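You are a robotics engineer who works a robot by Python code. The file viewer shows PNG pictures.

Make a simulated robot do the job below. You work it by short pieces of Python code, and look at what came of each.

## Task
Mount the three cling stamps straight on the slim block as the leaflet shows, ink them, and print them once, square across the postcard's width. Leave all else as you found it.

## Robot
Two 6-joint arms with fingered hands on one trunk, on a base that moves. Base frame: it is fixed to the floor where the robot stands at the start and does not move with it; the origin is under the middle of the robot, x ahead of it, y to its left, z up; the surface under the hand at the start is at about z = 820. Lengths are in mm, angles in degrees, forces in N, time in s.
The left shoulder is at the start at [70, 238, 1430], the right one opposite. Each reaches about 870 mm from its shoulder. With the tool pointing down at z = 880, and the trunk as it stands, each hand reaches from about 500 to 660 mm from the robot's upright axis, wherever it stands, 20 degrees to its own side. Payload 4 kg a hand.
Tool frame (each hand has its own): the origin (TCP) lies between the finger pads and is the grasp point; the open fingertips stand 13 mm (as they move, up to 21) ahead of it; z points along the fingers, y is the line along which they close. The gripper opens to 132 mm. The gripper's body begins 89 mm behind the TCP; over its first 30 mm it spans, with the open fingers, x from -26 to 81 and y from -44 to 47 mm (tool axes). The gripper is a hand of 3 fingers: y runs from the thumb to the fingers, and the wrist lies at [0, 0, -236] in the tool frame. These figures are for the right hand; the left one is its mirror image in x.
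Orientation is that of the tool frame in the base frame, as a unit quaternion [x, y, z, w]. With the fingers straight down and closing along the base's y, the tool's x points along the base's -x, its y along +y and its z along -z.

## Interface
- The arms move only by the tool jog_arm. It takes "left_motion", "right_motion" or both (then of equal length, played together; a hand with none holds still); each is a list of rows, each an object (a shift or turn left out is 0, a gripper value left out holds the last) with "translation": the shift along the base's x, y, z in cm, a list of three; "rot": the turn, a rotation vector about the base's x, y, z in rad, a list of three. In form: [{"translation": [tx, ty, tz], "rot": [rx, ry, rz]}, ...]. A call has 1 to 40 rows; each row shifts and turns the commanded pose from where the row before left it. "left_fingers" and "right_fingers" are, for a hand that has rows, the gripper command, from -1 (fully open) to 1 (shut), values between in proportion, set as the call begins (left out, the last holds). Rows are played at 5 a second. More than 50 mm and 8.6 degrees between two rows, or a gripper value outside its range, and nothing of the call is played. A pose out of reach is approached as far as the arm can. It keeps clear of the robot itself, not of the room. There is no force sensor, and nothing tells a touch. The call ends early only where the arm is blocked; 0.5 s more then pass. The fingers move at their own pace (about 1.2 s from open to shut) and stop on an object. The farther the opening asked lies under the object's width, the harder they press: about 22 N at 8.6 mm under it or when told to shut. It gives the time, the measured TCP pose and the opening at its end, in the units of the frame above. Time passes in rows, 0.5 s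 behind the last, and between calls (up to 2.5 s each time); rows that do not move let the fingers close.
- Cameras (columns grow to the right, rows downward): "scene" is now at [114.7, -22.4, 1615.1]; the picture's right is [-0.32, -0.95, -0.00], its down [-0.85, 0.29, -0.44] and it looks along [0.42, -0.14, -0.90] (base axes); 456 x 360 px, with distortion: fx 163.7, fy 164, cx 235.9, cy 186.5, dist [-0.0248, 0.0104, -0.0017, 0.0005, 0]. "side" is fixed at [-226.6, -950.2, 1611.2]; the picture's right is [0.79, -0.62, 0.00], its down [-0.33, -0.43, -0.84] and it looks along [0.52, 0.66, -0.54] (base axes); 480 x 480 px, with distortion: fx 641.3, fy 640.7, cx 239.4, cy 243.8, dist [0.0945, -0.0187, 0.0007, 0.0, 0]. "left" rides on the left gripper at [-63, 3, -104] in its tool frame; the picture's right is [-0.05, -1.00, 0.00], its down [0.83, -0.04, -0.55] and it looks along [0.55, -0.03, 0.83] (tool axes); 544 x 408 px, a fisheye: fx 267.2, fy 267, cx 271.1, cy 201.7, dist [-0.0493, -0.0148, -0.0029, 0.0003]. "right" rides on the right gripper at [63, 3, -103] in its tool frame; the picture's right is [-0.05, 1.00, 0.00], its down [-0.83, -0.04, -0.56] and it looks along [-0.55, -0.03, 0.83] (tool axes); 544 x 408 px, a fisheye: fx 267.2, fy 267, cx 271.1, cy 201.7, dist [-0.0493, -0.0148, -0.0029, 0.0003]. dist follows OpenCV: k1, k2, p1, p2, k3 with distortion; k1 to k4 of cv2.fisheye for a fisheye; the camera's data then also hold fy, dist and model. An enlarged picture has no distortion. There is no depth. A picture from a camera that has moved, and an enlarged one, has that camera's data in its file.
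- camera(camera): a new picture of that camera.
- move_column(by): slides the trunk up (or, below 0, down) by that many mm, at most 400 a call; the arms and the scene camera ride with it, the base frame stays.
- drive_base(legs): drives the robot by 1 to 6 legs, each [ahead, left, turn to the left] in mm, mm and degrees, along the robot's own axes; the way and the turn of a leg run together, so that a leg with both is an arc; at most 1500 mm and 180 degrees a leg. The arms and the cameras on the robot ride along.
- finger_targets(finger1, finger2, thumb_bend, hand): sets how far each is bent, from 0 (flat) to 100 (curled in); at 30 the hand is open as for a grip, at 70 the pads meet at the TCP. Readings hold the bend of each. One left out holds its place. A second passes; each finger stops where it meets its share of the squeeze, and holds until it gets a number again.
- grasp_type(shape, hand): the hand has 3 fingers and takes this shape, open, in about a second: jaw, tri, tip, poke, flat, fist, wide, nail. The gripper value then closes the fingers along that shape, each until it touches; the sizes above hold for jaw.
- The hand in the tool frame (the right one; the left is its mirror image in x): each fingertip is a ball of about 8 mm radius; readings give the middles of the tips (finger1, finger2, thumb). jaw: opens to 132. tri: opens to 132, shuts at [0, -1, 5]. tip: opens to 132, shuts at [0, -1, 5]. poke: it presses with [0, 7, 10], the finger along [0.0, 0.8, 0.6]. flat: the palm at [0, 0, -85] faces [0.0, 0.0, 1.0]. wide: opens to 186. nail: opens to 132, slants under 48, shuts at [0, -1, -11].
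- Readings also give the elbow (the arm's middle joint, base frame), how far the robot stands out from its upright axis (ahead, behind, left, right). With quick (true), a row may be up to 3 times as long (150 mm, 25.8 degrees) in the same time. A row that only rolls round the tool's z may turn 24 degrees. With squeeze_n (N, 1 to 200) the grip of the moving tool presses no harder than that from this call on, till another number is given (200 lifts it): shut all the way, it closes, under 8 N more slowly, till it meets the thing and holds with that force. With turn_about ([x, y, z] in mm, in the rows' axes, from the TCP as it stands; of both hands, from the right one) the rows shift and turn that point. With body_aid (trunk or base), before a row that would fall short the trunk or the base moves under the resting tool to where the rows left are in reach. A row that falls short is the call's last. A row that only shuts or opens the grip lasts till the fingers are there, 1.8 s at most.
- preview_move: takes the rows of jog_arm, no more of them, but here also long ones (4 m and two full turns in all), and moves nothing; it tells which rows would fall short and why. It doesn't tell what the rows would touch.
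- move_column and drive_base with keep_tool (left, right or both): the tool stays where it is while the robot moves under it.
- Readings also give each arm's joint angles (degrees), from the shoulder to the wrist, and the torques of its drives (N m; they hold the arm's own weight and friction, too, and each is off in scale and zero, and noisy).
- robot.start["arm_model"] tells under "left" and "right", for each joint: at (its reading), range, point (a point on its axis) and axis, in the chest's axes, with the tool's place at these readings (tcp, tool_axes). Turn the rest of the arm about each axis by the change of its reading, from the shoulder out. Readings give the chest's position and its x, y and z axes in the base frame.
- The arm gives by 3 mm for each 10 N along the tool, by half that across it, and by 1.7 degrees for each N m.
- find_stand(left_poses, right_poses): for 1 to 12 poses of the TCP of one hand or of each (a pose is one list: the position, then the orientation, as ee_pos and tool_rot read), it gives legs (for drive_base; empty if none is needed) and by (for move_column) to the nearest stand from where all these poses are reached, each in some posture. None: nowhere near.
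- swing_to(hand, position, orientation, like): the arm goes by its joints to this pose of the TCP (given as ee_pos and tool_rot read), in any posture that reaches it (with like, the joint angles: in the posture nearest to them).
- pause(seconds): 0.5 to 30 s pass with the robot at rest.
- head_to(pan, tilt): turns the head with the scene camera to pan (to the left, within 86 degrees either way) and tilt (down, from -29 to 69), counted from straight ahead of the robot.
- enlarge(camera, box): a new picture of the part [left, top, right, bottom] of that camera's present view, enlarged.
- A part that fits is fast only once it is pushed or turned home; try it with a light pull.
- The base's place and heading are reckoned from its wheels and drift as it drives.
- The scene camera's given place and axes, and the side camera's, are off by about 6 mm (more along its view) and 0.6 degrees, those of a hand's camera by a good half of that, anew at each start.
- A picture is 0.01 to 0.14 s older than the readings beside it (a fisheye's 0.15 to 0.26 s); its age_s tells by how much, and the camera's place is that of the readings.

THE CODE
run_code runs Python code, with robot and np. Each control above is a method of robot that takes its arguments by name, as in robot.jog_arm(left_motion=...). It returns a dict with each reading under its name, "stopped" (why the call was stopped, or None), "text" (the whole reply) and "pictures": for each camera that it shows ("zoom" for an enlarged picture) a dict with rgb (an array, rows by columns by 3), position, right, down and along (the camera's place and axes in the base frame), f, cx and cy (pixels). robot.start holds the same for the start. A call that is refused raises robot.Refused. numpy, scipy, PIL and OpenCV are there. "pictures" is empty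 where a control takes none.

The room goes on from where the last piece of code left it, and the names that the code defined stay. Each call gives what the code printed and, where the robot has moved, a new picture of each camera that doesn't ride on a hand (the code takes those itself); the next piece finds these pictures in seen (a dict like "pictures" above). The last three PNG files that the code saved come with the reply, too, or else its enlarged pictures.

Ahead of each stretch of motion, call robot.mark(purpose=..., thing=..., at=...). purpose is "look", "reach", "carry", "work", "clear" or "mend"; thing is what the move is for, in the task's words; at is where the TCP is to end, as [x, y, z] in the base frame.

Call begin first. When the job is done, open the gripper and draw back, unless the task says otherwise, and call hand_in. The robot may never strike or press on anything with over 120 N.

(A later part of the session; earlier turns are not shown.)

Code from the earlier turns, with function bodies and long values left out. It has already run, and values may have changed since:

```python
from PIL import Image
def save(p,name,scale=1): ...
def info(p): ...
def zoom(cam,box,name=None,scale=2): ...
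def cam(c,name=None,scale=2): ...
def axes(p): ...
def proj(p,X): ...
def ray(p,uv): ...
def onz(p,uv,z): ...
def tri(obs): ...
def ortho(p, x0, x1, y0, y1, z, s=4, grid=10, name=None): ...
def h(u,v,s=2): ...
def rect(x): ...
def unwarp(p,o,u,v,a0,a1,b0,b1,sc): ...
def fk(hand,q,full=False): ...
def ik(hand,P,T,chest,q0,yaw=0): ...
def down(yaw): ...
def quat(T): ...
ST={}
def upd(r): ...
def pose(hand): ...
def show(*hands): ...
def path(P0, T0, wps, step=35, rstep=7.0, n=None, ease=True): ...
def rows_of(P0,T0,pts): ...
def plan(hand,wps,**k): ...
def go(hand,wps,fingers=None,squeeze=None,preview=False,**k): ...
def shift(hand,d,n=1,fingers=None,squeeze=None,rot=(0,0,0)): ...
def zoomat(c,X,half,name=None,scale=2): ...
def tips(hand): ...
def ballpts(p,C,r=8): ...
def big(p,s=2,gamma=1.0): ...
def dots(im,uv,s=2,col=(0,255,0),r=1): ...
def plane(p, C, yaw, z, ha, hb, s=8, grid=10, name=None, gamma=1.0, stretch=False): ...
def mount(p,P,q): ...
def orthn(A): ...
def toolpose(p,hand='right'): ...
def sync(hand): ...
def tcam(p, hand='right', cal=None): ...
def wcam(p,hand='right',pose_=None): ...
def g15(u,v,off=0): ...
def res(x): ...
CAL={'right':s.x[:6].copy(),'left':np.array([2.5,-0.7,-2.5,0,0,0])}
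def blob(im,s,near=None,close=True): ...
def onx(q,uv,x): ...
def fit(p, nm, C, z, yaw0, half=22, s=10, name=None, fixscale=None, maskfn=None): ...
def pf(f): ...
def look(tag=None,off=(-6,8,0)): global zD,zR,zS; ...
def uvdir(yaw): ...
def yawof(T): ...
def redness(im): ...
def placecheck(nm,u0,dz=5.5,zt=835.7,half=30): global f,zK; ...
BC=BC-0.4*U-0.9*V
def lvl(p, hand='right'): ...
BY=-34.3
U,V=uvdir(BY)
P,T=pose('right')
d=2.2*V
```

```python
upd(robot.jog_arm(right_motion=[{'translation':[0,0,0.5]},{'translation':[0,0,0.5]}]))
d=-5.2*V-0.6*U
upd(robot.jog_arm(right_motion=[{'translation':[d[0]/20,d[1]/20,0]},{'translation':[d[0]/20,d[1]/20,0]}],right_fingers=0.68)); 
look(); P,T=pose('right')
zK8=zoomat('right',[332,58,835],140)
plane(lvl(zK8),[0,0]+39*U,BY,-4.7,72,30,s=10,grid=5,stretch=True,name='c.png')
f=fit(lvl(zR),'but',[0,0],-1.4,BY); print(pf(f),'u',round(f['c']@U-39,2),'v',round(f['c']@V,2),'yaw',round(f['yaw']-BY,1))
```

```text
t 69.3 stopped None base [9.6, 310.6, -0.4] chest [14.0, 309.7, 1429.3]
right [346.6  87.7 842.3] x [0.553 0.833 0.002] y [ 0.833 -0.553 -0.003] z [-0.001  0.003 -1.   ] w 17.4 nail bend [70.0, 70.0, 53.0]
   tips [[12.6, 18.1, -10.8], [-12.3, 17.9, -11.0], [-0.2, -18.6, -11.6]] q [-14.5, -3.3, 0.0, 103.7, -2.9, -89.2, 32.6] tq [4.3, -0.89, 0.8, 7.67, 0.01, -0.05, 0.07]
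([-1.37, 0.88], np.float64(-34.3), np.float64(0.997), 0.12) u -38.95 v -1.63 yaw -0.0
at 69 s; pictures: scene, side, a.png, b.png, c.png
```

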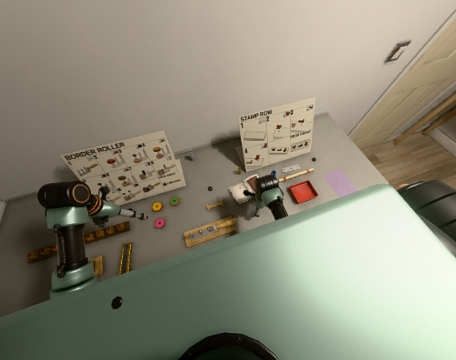

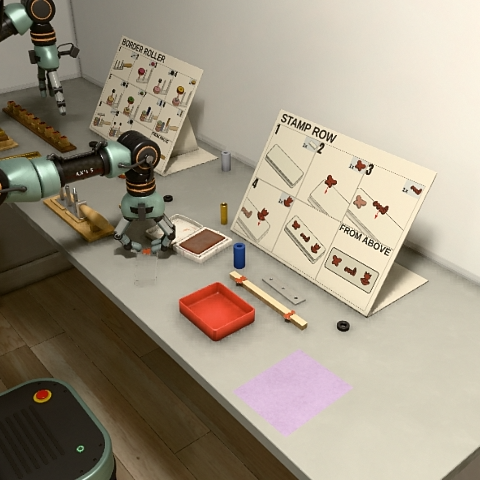

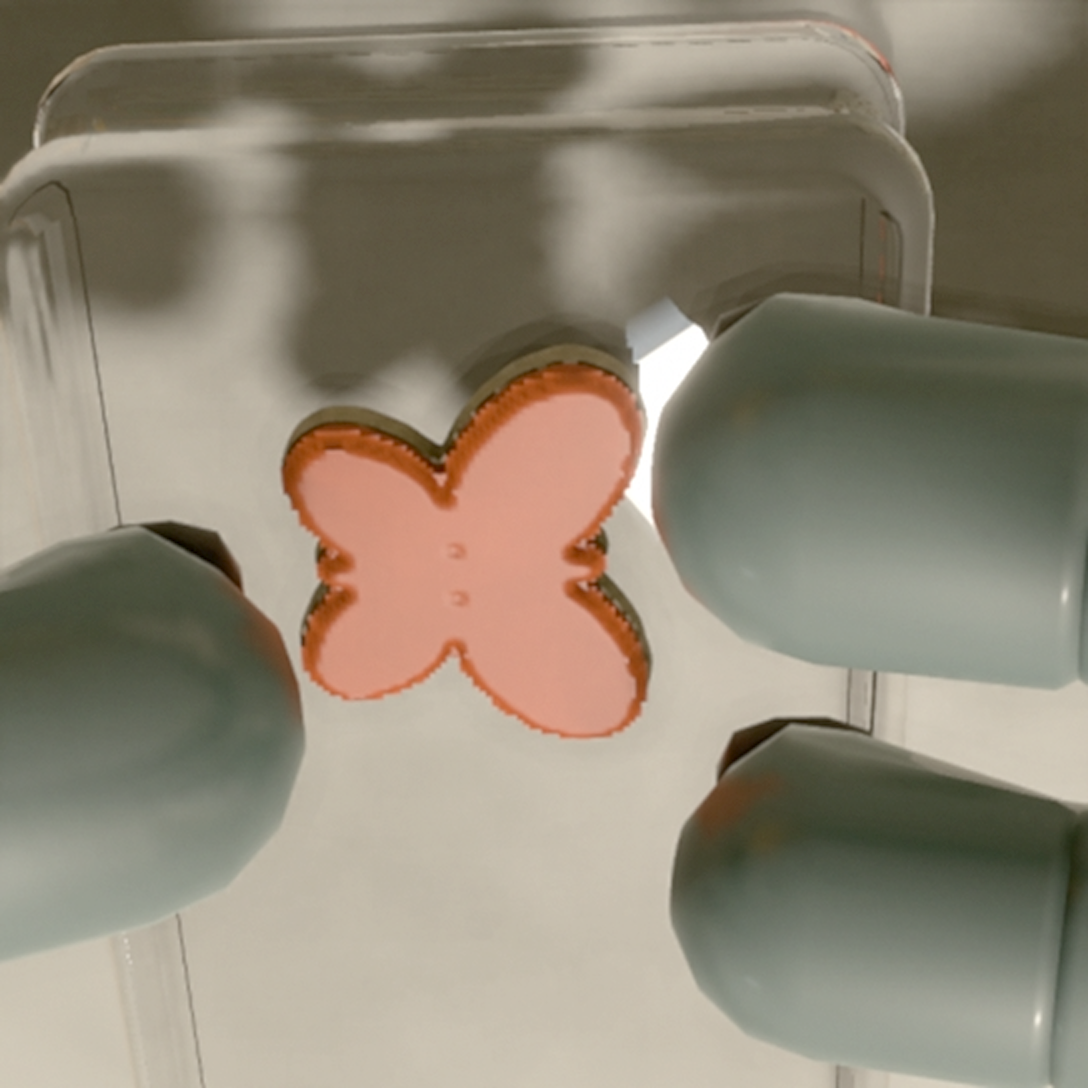

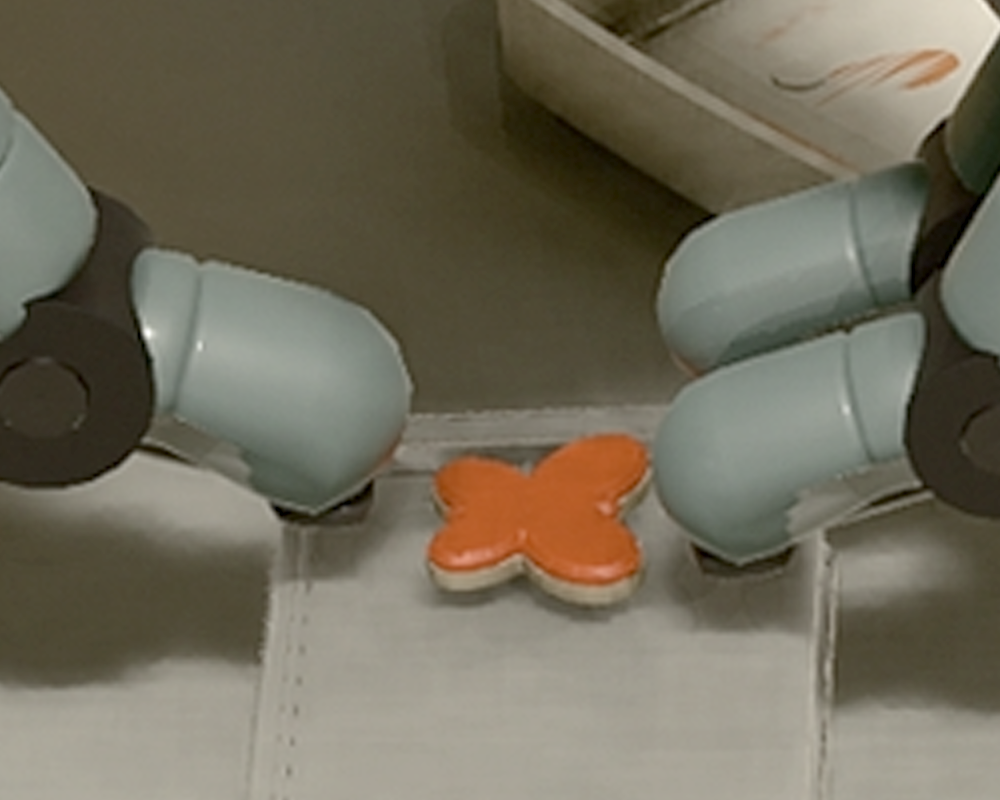

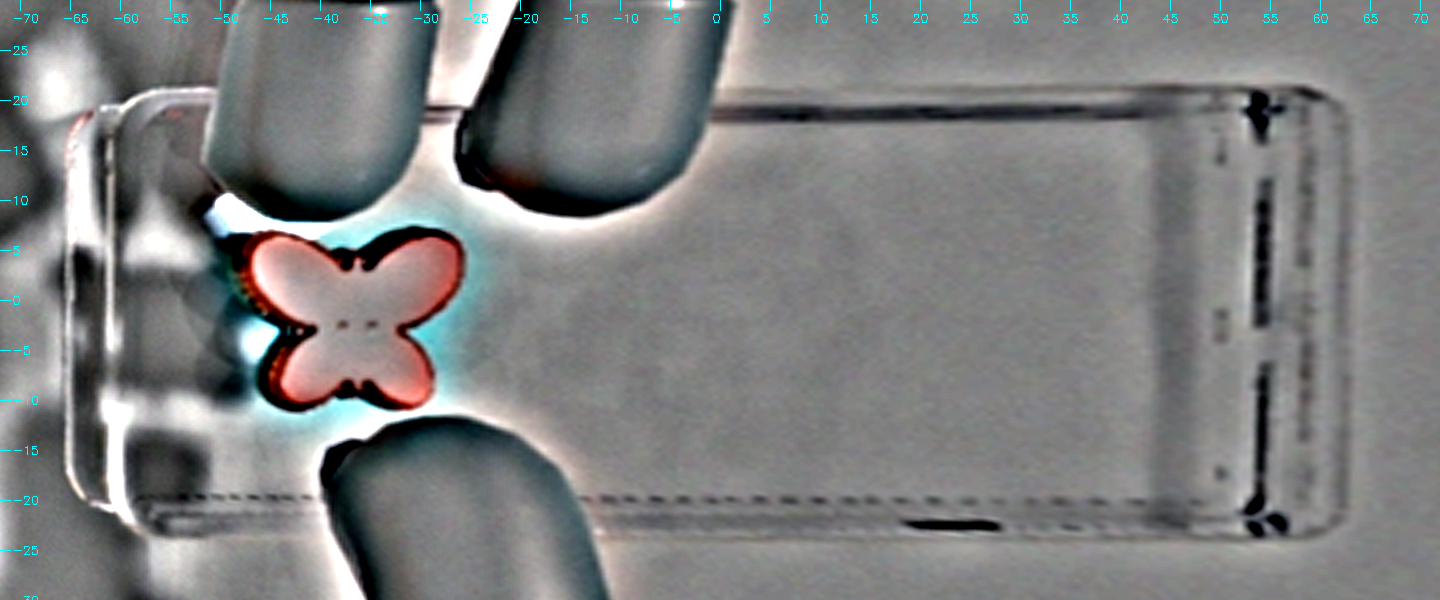

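```python
d=-0.9*V-0.3*U
upd(robot.jog_arm(right_motion=[{'translation':[d[0]/10,d[1]/10,-0.3]},{'translation':[0,0,-0.24]}]))
shift('right',[0,0,0],1,fingers=1,squeeze=5)
look(); zRa=zR; zKa=zoomat('right',[332,58,835],140); zDa=zoomat('side',[325,55,835],45)
shift('right',[0,0,3.5],3)
look(); zRb=zR; zKb=zoomat('right',[332,58,835],140); zDb=zoomat('side',[325,55,835],45)
a=plane(lvl(zKa),39*U,BY,1.3,72,30,s=8,grid=5,stretch=True); b=plane(lvl(zKb),39*U,BY,1.3,72,30,s=8,grid=5,stretch=True)
Image.fromarray(np.vstack([a,b])).save('c.png')
Image.fromarray(np.hstack([big(zDa,3,0.7)[350:1200,350:1050],big(zDb,3,0.7)[350:1200,350:1050]])).save('b.png')
```

```text
t 71.1 stopped None base [9.6, 310.6, -0.4] chest [14.2, 309.7, 1429.3]
right [345.8  88.8 835.5] x [0.554 0.833 0.004] y [ 0.833 -0.554 -0.003] z [-0.     0.004 -1.   ] w 11.7 nail bend [72.0, 72.0, 56.0]
   tips [[11.6, 14.5, -11.0], [-12.0, 14.5, -9.0], [-0.5, -15.1, -11.4]] q [-14.5, -3.5, 0.0, 102.6, -3.1, -88.2, 32.6] tq [3.4, -0.84, 0.81, 7.74, -0.03, -0.13, -0.01]
t 71.1 stopped None base [9.6, 310.6, -0.4] chest [14.2, 309.7, 1429.3]
right [345.6  88.9 835.6] x [0.553 0.833 0.002] y [ 0.833 -0.553 -0.003] z [-0.001  0.004 -1.   ] w 11.7 nail bend [72.0, 72.0, 56.0]
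   tips [[11.6, 14.5, -11.0], [-12.0, 14.5, -9.0], [-0.5, -15.1, -11.4]] q [-14.5, -3.5, 0.0, 102.6, -3.1, -88.2, 32.6] tq [3.4, -0.84, 0.81, 7.74, -0.03, -0.13, -0.01]
t 72.1 stopped None base [9.6, 310.6, -0.4] chest [14.1, 309.7, 1429.3]
right [345.3  90.9 839. ] x [0.552 0.834 0.004] y [ 0.834 -0.552 -0.007] z [-0.004  0.007 -1.   ] w 11.3 nail bend [72.0, 72.0, 56.0]
   tips [[12.3, 14.3, -9.5], [-12.0, 14.5, -9.0], [-0.5, -15.1, -11.4]] q [-14.6, -3.8, 0.0, 103.3, -3.4, -88.7, 32.5] tq [4.53, -0.59, 0.9, 8.15, 0.14, -0.1, 0.12]
t 72.1 stopped None base [9.6, 310.6, -0.4] chest [14.1, 309.7, 1429.3]
right [345.8  89.1 838.2] x [0.554 0.833 0.001] y [ 0.833 -0.554 -0.004] z [-0.003  0.003 -1.   ] w 11.3 nail bend [72.0, 72.0, 56.0]
   tips [[12.3, 14.3, -9.5], [-12.0, 14.5, -9.0], [-0.5, -15.1, -11.4]] q [-14.6, -3.8, 0.0, 103.3, -3.4, -88.7, 32.5] tq [4.53, -0.59, 0.9, 8.15, 0.14, -0.1, 0.12]
at 72 s; pictures: scene, side, a.png, c.png, b.png
```

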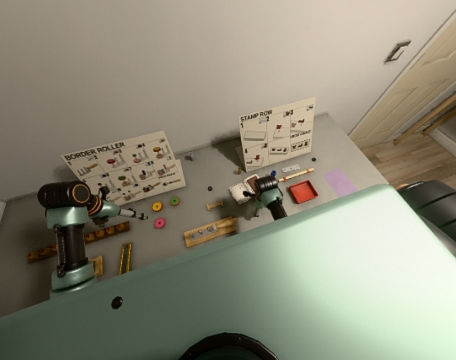

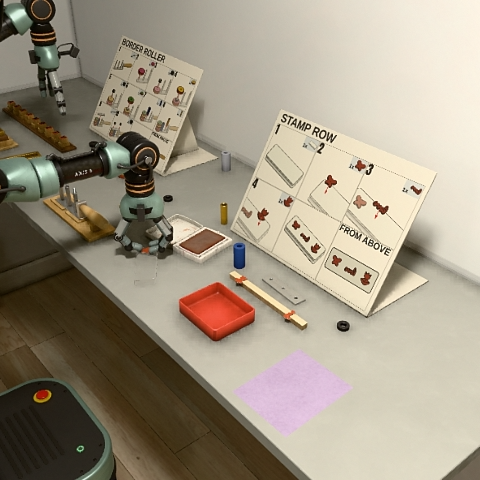

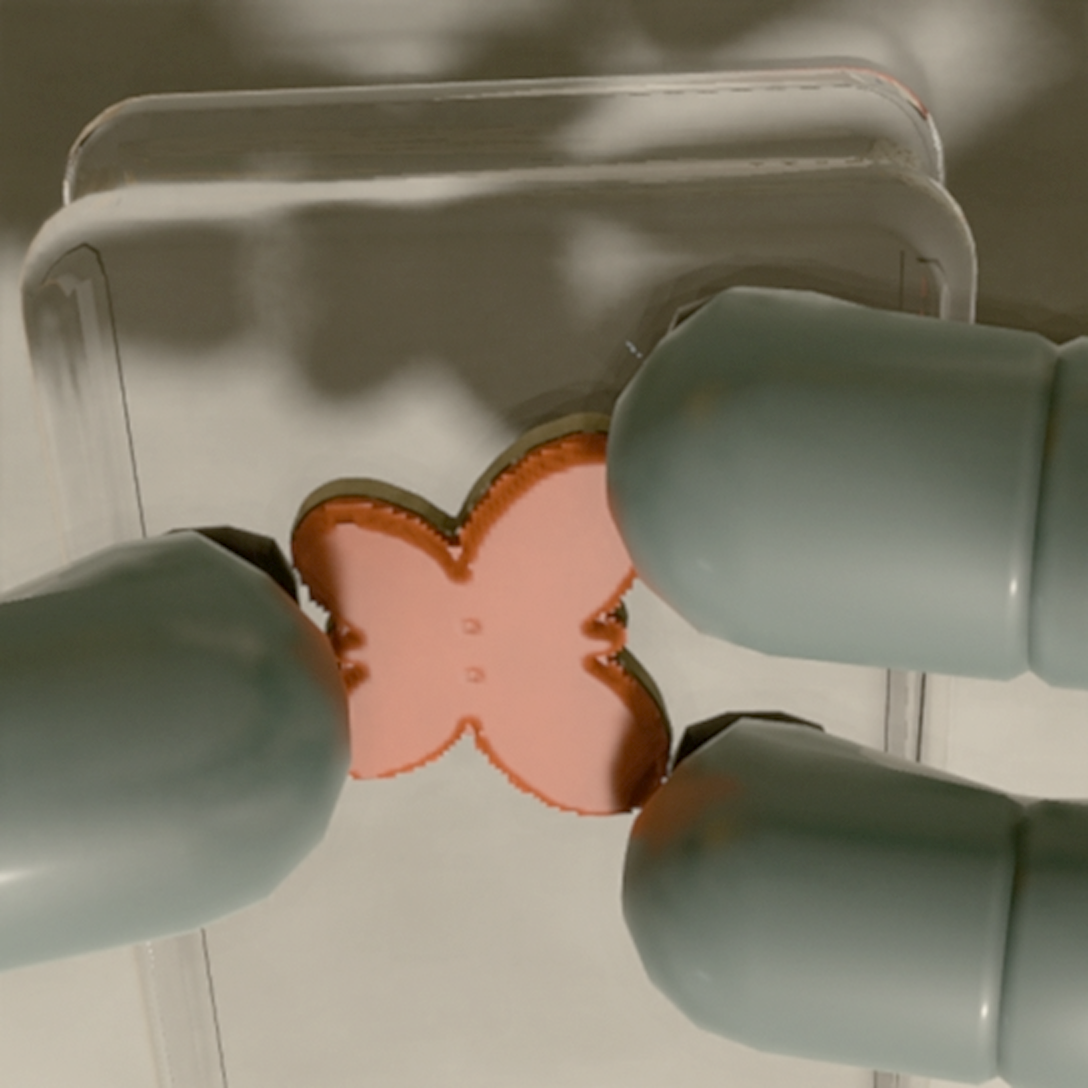

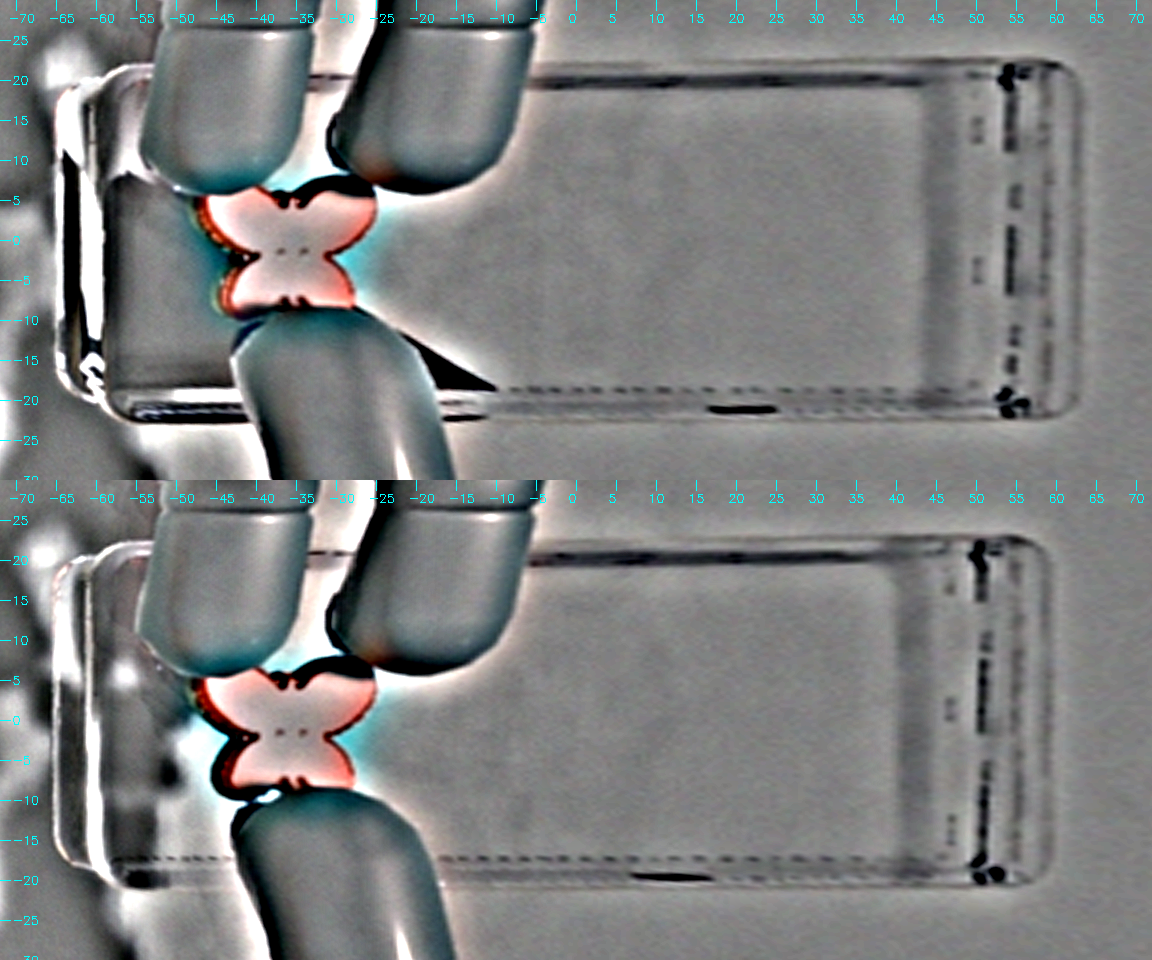

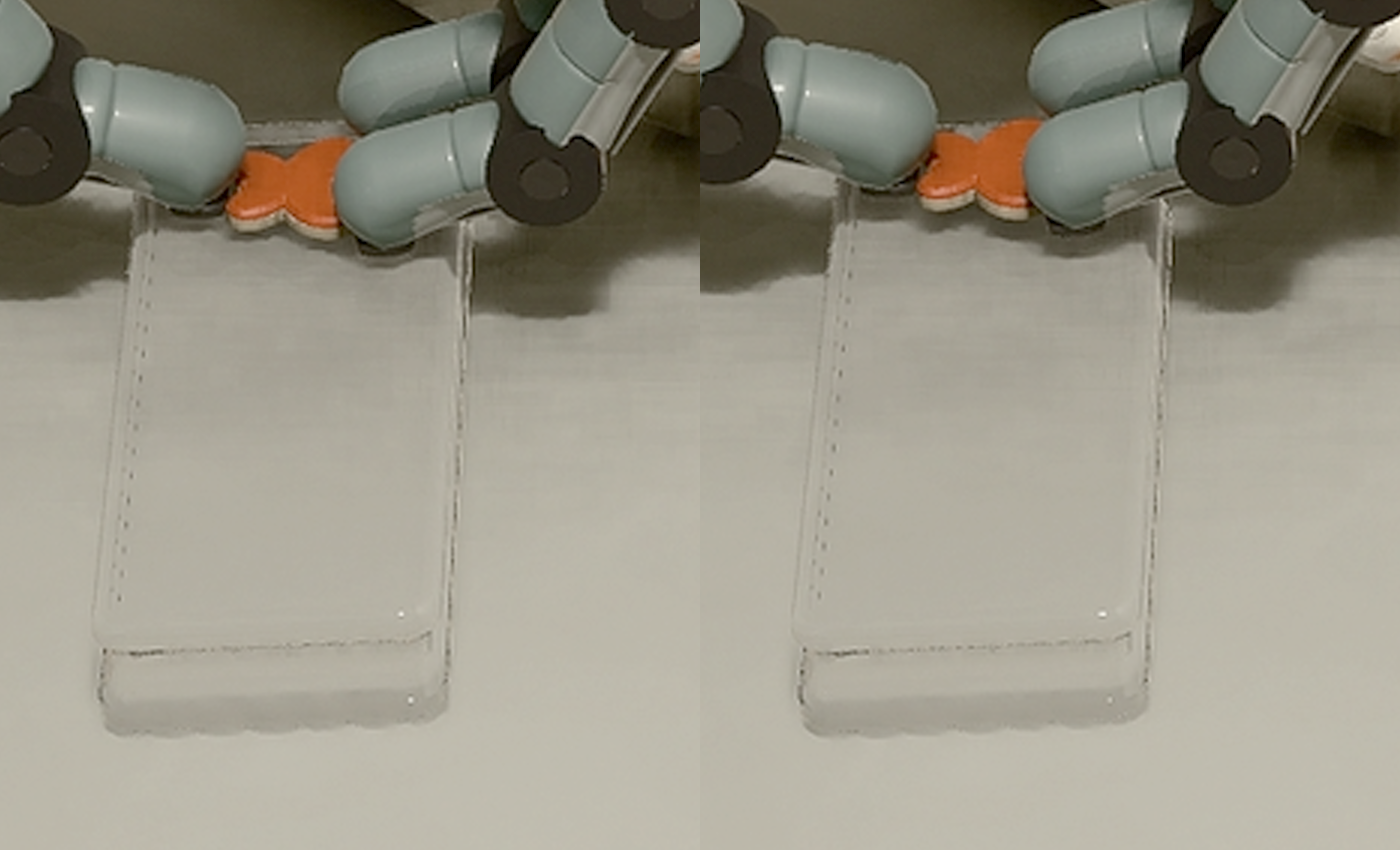

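```python
robot.mark(purpose='mend',thing='butterfly stamp',at=[346,88.7,836])
def blockview(u0,dzs,name='c.png',p=None):
    global zK
    zK=p or zoomat('right',[BC[0]+5,BC[1]+3,835],140)
    return plane(lvl(zK),-u0*U,BY,dzs,72,30,s=10,grid=5,stretch=True,name=name)
def stampuv(nm,u0,dz,p=None):
    f=fit(lvl(p or zR),nm,[0,0],dz,BY); print(nm,pf(f),'u',round(f['c']@U+u0,2),'v',round(f['c']@V,2),'yaw',round(f['yaw']-BY,1)); return f
d=0.9*V-0.7*U
upd(robot.jog_arm(right_motion=[{'translation':[d[0]/10,d[1]/10,-0.1]},{'translation':[0,0,-0.14]},{'translation':[0,0,-0.1]}]))
look(); blockview(-39,1.3); stampuv('but',-39,4.8);
```

```text
t 73.0 stopped None base [9.6, 310.6, -0.4] chest [14.2, 309.6, 1429.3]
right [346.8  90.8 836.6] x [0.555 0.832 0.003] y [ 0.832 -0.555 -0.005] z [-0.003  0.005 -1.   ] w 11.3 nail bend [72.0, 72.0, 56.0]
   tips [[12.3, 14.3, -9.5], [-12.0, 14.5, -9.0], [-0.5, -15.1, -11.4]] q [-14.3, -3.7, 0.0, 102.7, -3.3, -88.4, 32.6] tq [3.5, -0.55, 0.88, 8.45, 0.16, 0.03, 0.05]
but ([-0.85, -0.04], np.float64(-33.9), np.float64(1.003), 0.24) u -38.49 v -0.68 yaw 0.4
at 73 s; pictures: scene, side, a.png, b.png, c.png
```

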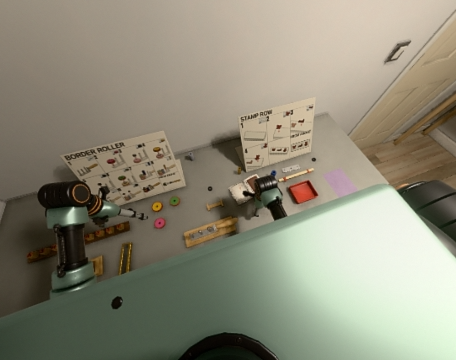

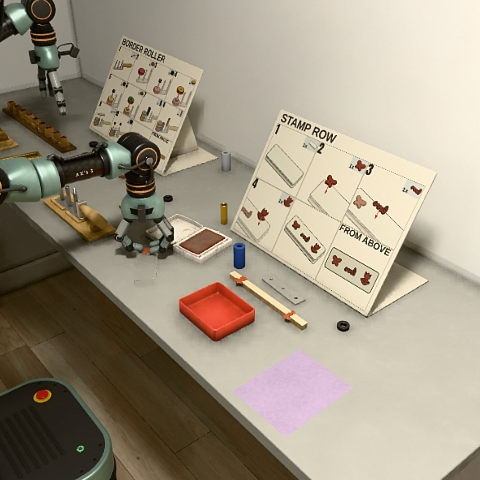

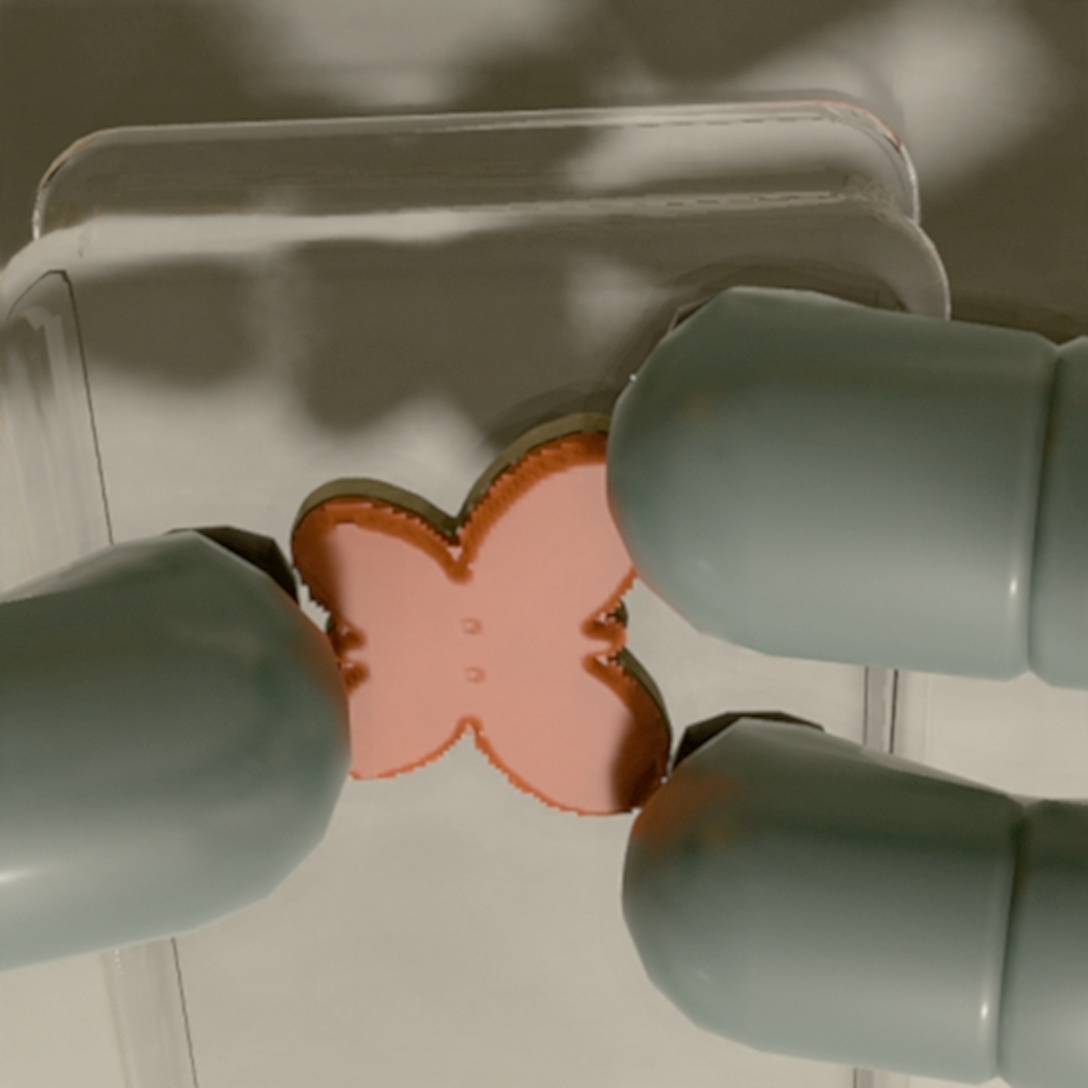

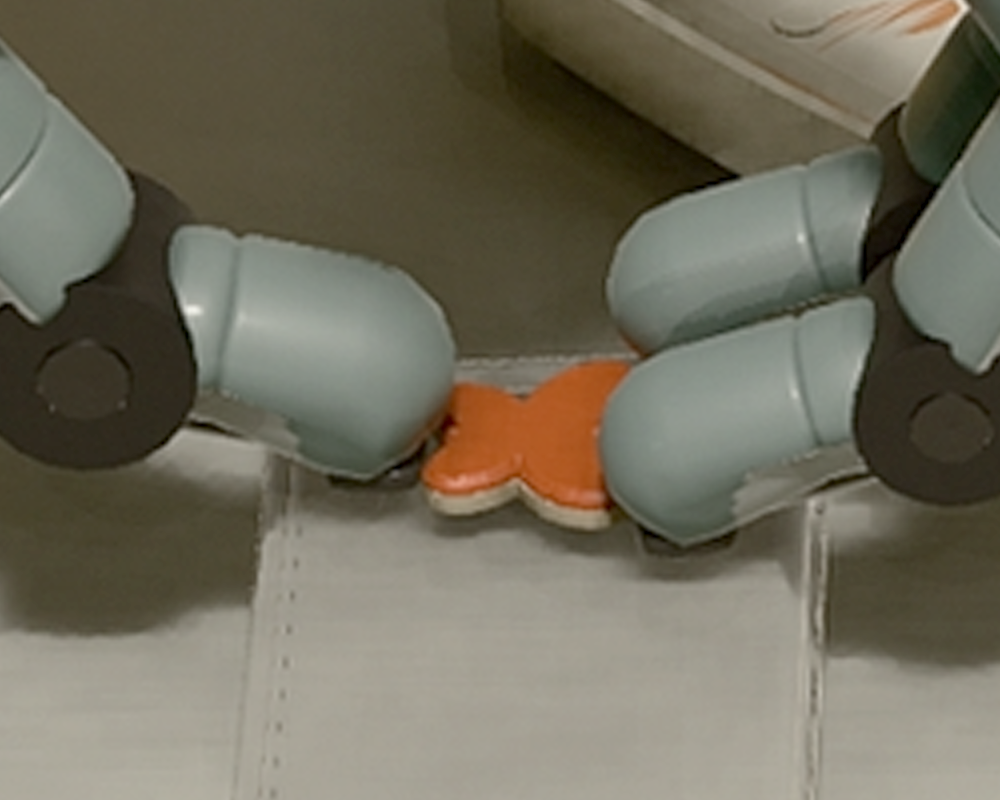

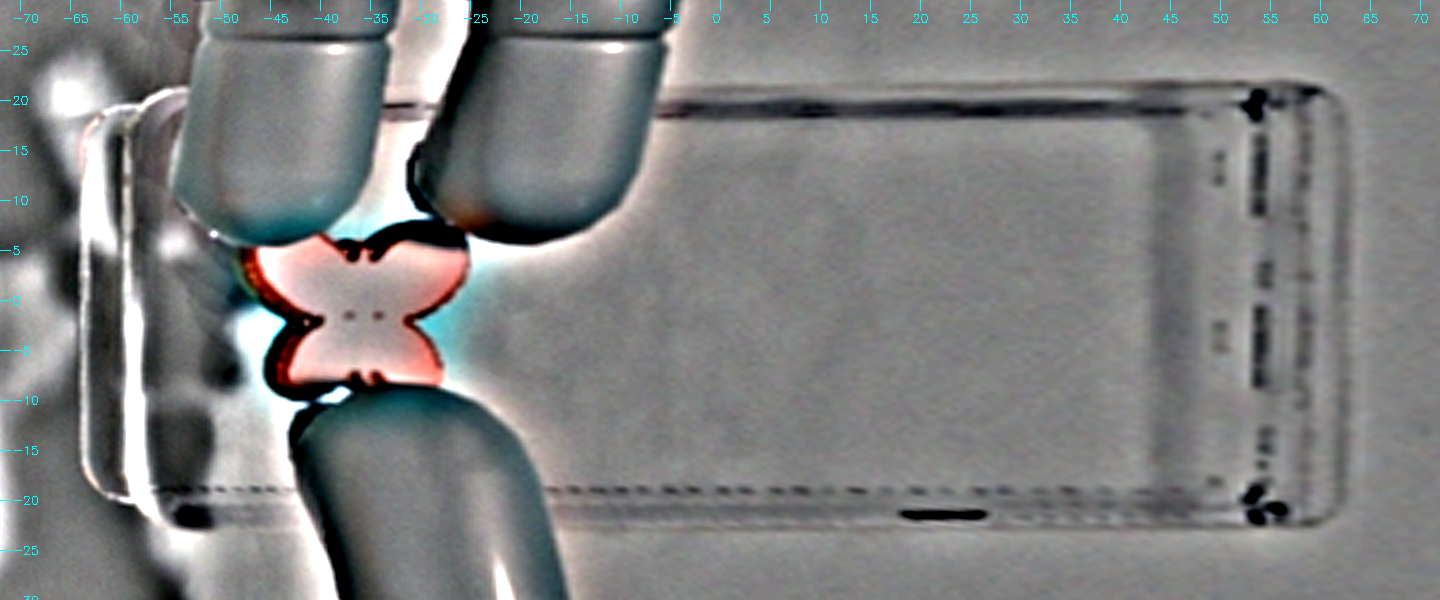

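```python
d=0.8*U
shift('right',[d[0],d[1],-1.4],1)
shift('right',[0,0,0],1,fingers=0.66)
look(); blockview(-39,1.3); f=stampuv('but',-39,4.6)
q=tcam(zR,'right',CAL['right']); print(ST['right_fingertips'])
```

```text
t 73.7 stopped None base [9.6, 310.6, -0.4] chest [14.0, 309.9, 1429.3]
right [346.7  90.5 835.7] x [0.552 0.834 0.003] y [ 0.834 -0.552 -0.005] z [-0.003  0.005 -1.   ] w 11.3 nail bend [72.0, 72.0, 56.0]
   tips [[11.7, 13.8, -10.4], [-12.0, 14.5, -9.0], [-0.5, -15.1, -11.4]] q [-14.4, -3.5, 0.0, 102.6, -3.0, -88.2, 32.6] tq [2.76, -0.69, 0.72, 7.1, -0.17, -0.11, 0.03]
t 75.2 stopped None base [9.6, 310.6, -0.4] chest [14.1, 309.6, 1429.3]
right [346.4  90.2 835.2] x [0.552 0.834 0.   ] y [ 0.834 -0.552 -0.004] z [-0.004  0.003 -1.   ] w 22.6 nail bend [69.0, 68.0, 53.0]
   tips [[12.9, 19.2, -11.0], [-12.0, 20.2, -10.9], [-0.8, -20.0, -11.9]] q [-14.4, -3.5, 0.0, 102.6, -3.1, -88.1, 32.6] tq [4.29, -1.16, 1.14, 7.64, 0.11, -0.08, 0.04]
t 75.2 stopped None base [9.6, 310.6, -0.4] chest [14.1, 309.6, 1429.3]
right [345.4  89.4 835.6] x [0.554 0.833 0.001] y [ 0.833 -0.554 -0.002] z [-0.001  0.002 -1.   ] w 22.6 nail bend [69.0, 68.0, 53.0]
   tips [[12.9, 19.2, -11.0], [-12.0, 20.2, -10.9], [-0.8, -20.0, -11.9]] q [-14.4, -3.5, 0.0, 102.6, -3.1, -88.1, 32.6] tq [4.29, -1.16, 1.14, 7.64, 0.11, -0.08, 0.04]
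but ([-0.77, -0.1], np.float64(-34.3), np.float64(0.997), 0.13) u -38.49 v -0.59 yaw -0.0
[[12.9, 19.2, -11.0], [-12.0, 20.2, -10.9], [-0.8, -20.0, -11.9]]
at 75 s; pictures: scene, side, a.png, b.png, c.png
```

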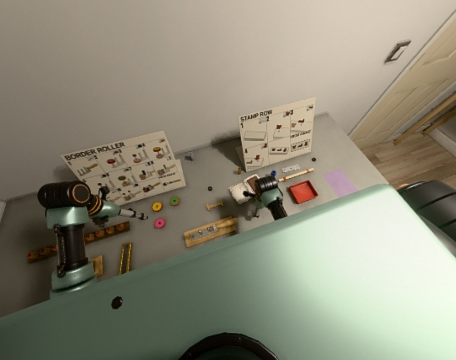

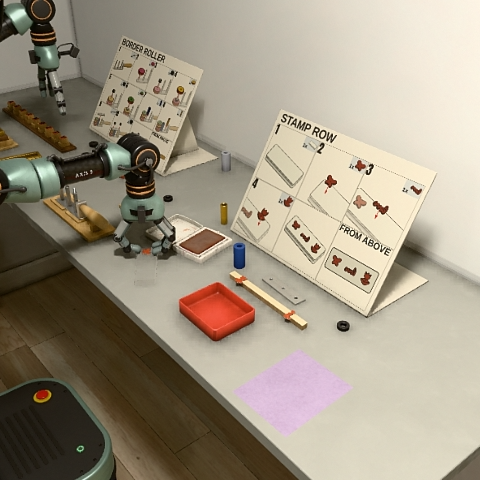

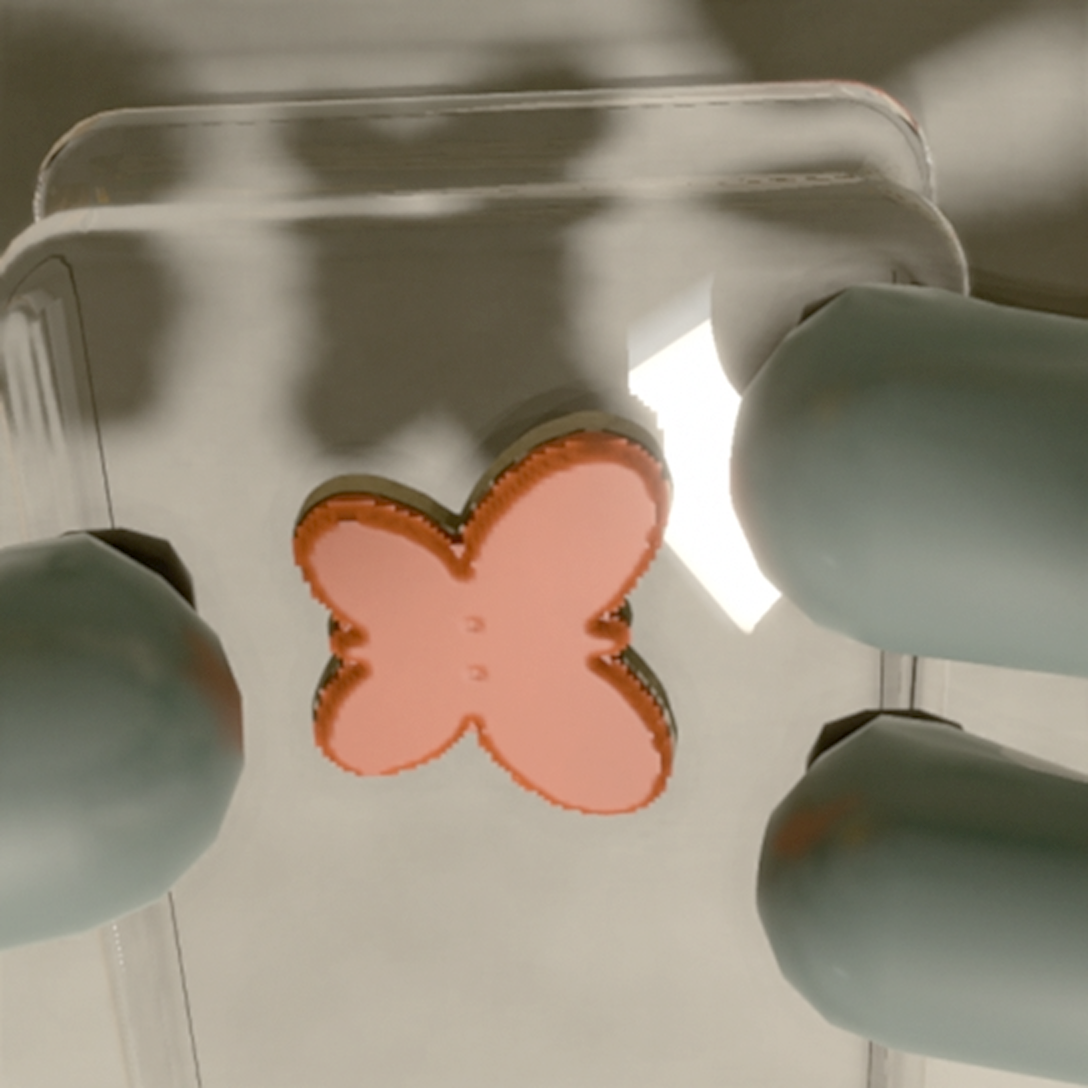

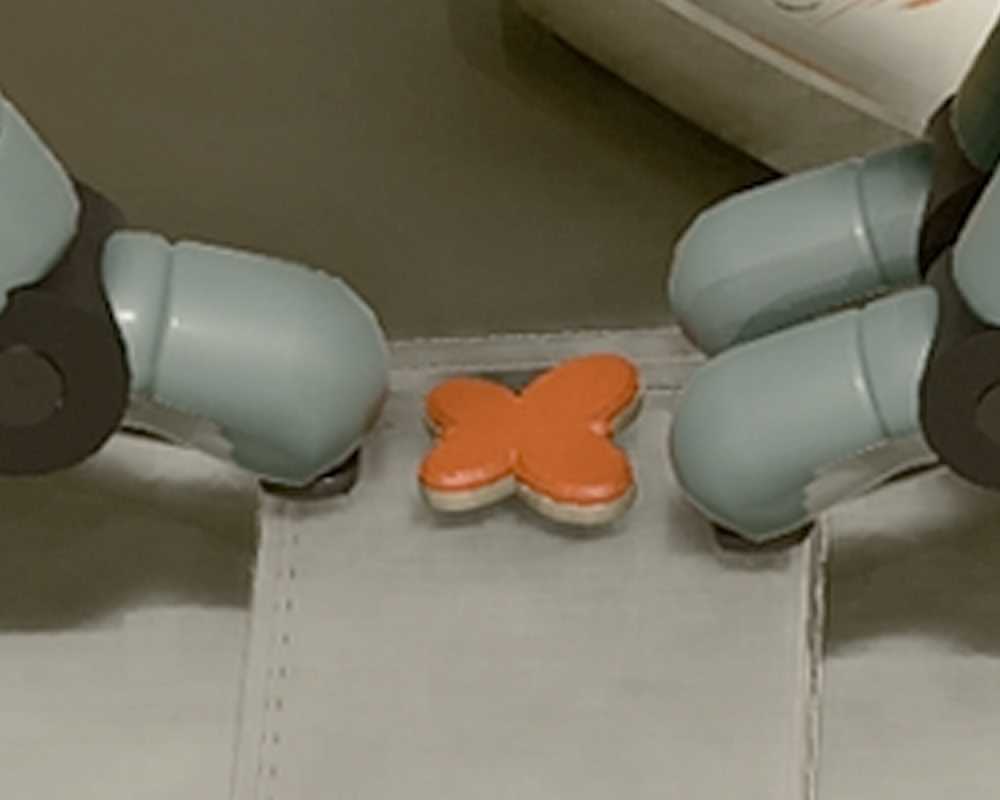

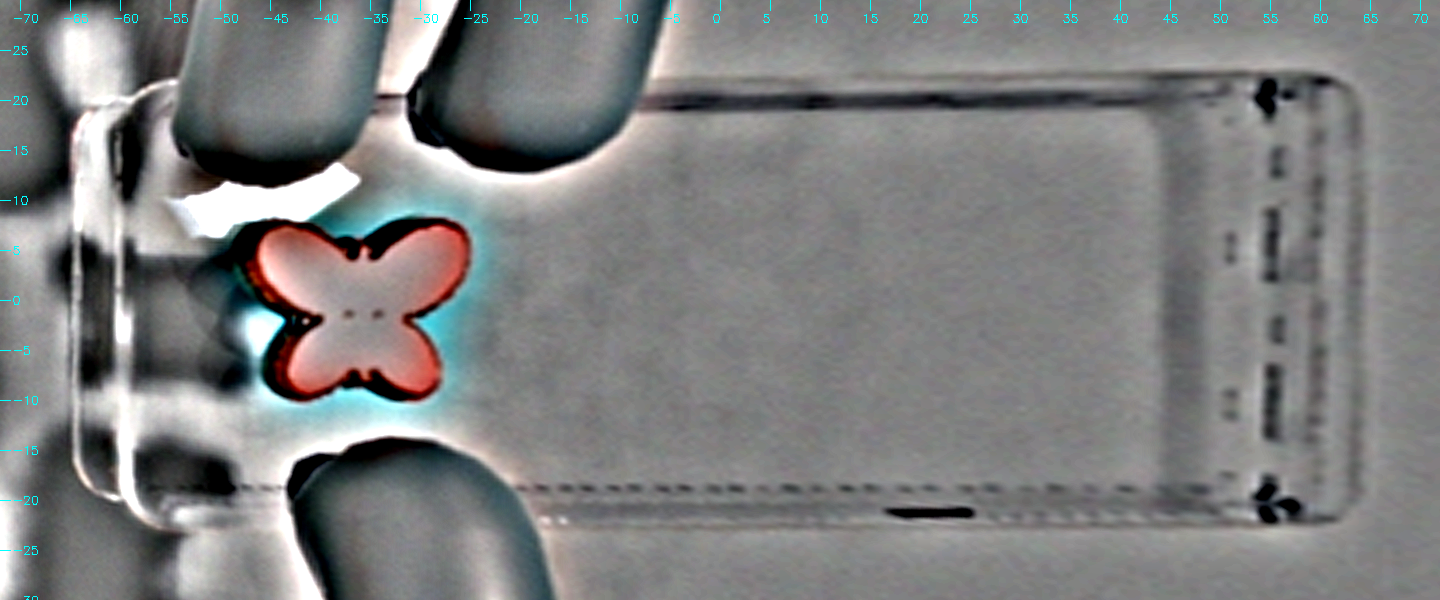

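```python
P,T=pose('right')
robot.mark(purpose='work',thing='butterfly stamp',at=[P[0]+14.5*V[0],P[1]+14.5*V[1],P[2]+1])
d=14.5*V+0.4*U
upd(robot.jog_arm(right_motion=[{'translation':[0,0,0.6]},{'translation':[d[0]/20,d[1]/20,0.05]},{'translation':[d[0]/20,d[1]/20,0]},{'translation':[0,0,-0.25]},{'translation':[0,0,-0.25]},{'translation':[0,0,-0.2]},{'translation':[0,0,-0.2]},{}])); show('right')
look()
```

```text
t 77.1 stopped None base [9.6, 310.6, -0.4] chest [11.3, 311.6, 1429.2]
right [356.8  80.9 835.4] x [0.553 0.833 0.005] y [ 0.833 -0.552 -0.009] z [-0.005  0.009 -1.   ] w 23.5 nail bend [69.0, 69.0, 52.0]
   tips [[12.9, 19.2, -11.0], [-12.3, 19.2, -11.6], [-0.1, -19.7, -14.6]] q [-12.0, -1.5, 0.0, 100.5, -0.9, -88.8, 33.1] tq [3.63, 0.0, 0.32, 5.17, 0.01, 0.43, 0.09]
t 77.1 stopped None base [9.6, 310.6, -0.4] chest [11.3, 311.6, 1429.2]
right [358.7  82.1 836.2] x [0.552 0.834 0.003] y [ 0.834 -0.552 -0.007] z [-0.005  0.006 -1.   ] w 23.5 nail bend [69.0, 69.0, 52.0]
   tips [[12.9, 19.2, -11.0], [-12.3, 19.2, -11.6], [-0.1, -19.7, -14.6]] q [-12.0, -1.5, 0.0, 100.5, -0.9, -88.8, 33.1] tq [3.63, 0.0, 0.32, 5.17, 0.01, 0.43, 0.09]
at 77 s; pictures: scene, side, a.png, b.png
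```

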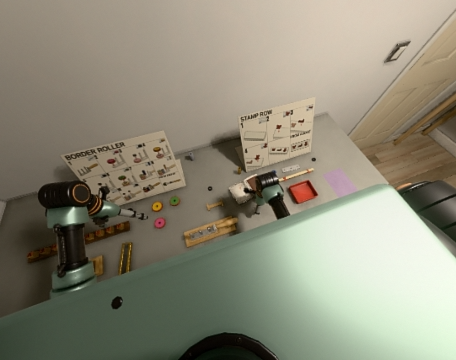

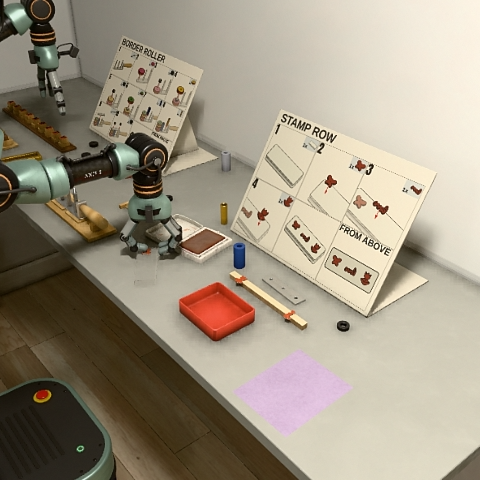

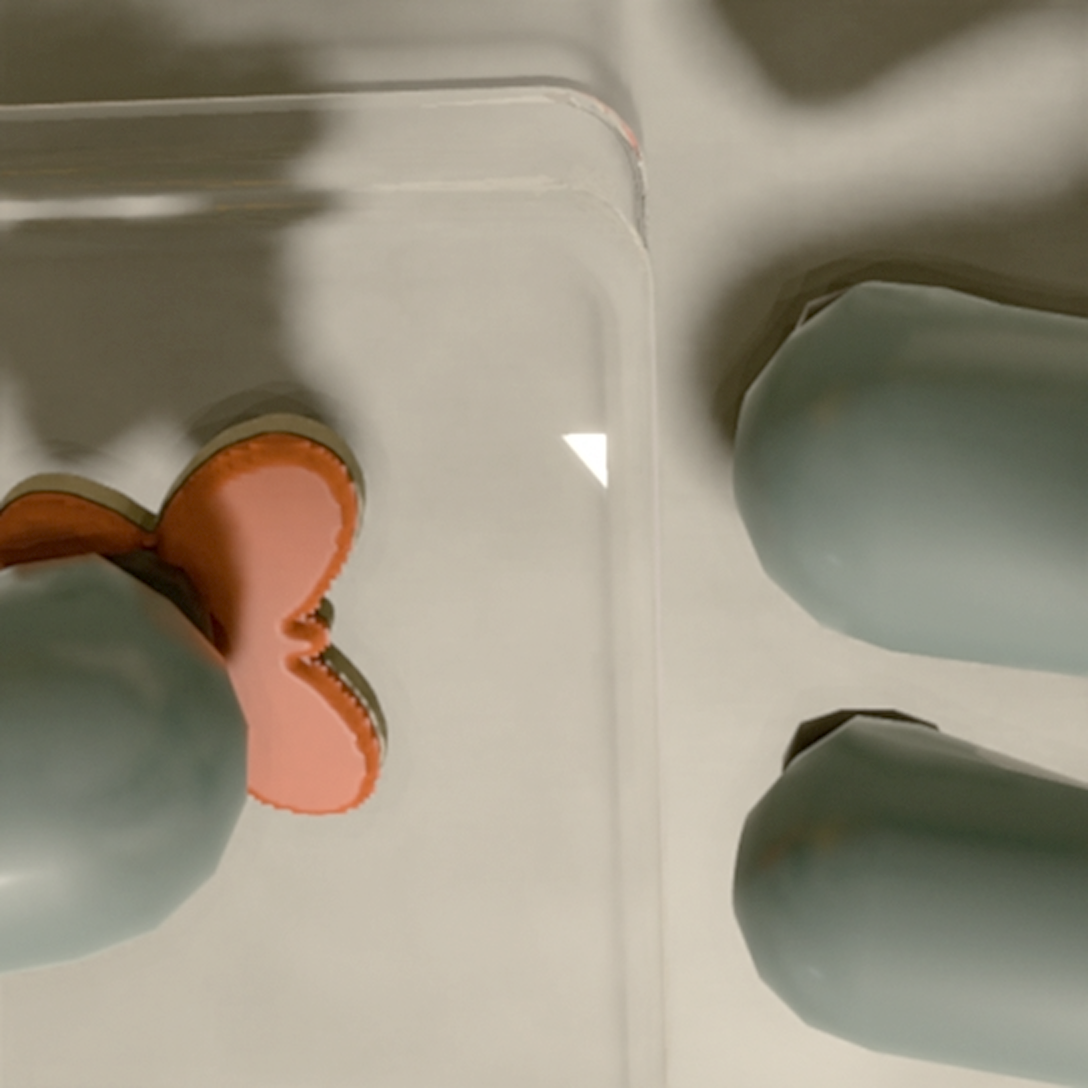

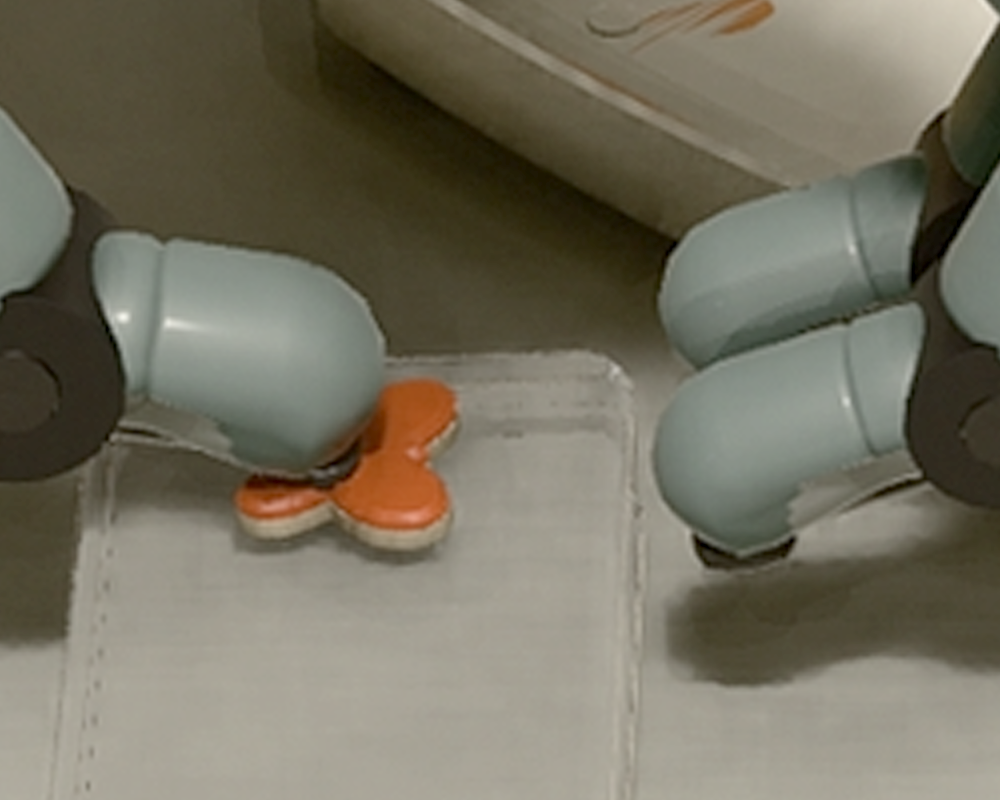

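```python
upd(robot.jog_arm(right_motion=[{'translation':[0,0,-0.3]},{'translation':[0,0,-0.3]},{},{}])); show('right')
look()
```

```text
t 78.4 stopped None base [9.6, 310.6, -0.4] chest [9.8, 312.8, 1429.2]
right [356.8  83.  835.6] x [0.55  0.835 0.005] y [ 0.835 -0.55  -0.013] z [-0.008  0.011 -1.   ] w 24.1 nail bend [69.0, 69.0, 53.0]
   tips [[12.9, 19.2, -11.0], [-12.3, 19.2, -11.6], [-0.2, -19.0, -14.1]] q [-11.8, -1.4, 0.0, 100.1, -0.6, -88.8, 33.0] tq [1.25, 0.36, 0.97, 0.16, -0.05, 1.14, 0.13]
t 78.4 stopped None base [9.6, 310.6, -0.4] chest [9.8, 312.8, 1429.2]
right [357.9  81.6 836.6] x [0.552 0.834 0.006] y [ 0.834 -0.552 -0.009] z [-0.005  0.01  -1.   ] w 24.1 nail bend [69.0, 69.0, 53.0]
   tips [[12.9, 19.2, -11.0], [-12.3, 19.2, -11.6], [-0.2, -19.0, -14.1]] q [-11.8, -1.4, 0.0, 100.1, -0.6, -88.8, 33.0] tq [1.25, 0.36, 0.97, 0.16, -0.05, 1.14, 0.13]
at 78 s; pictures: scene, side, a.png, b.png
```

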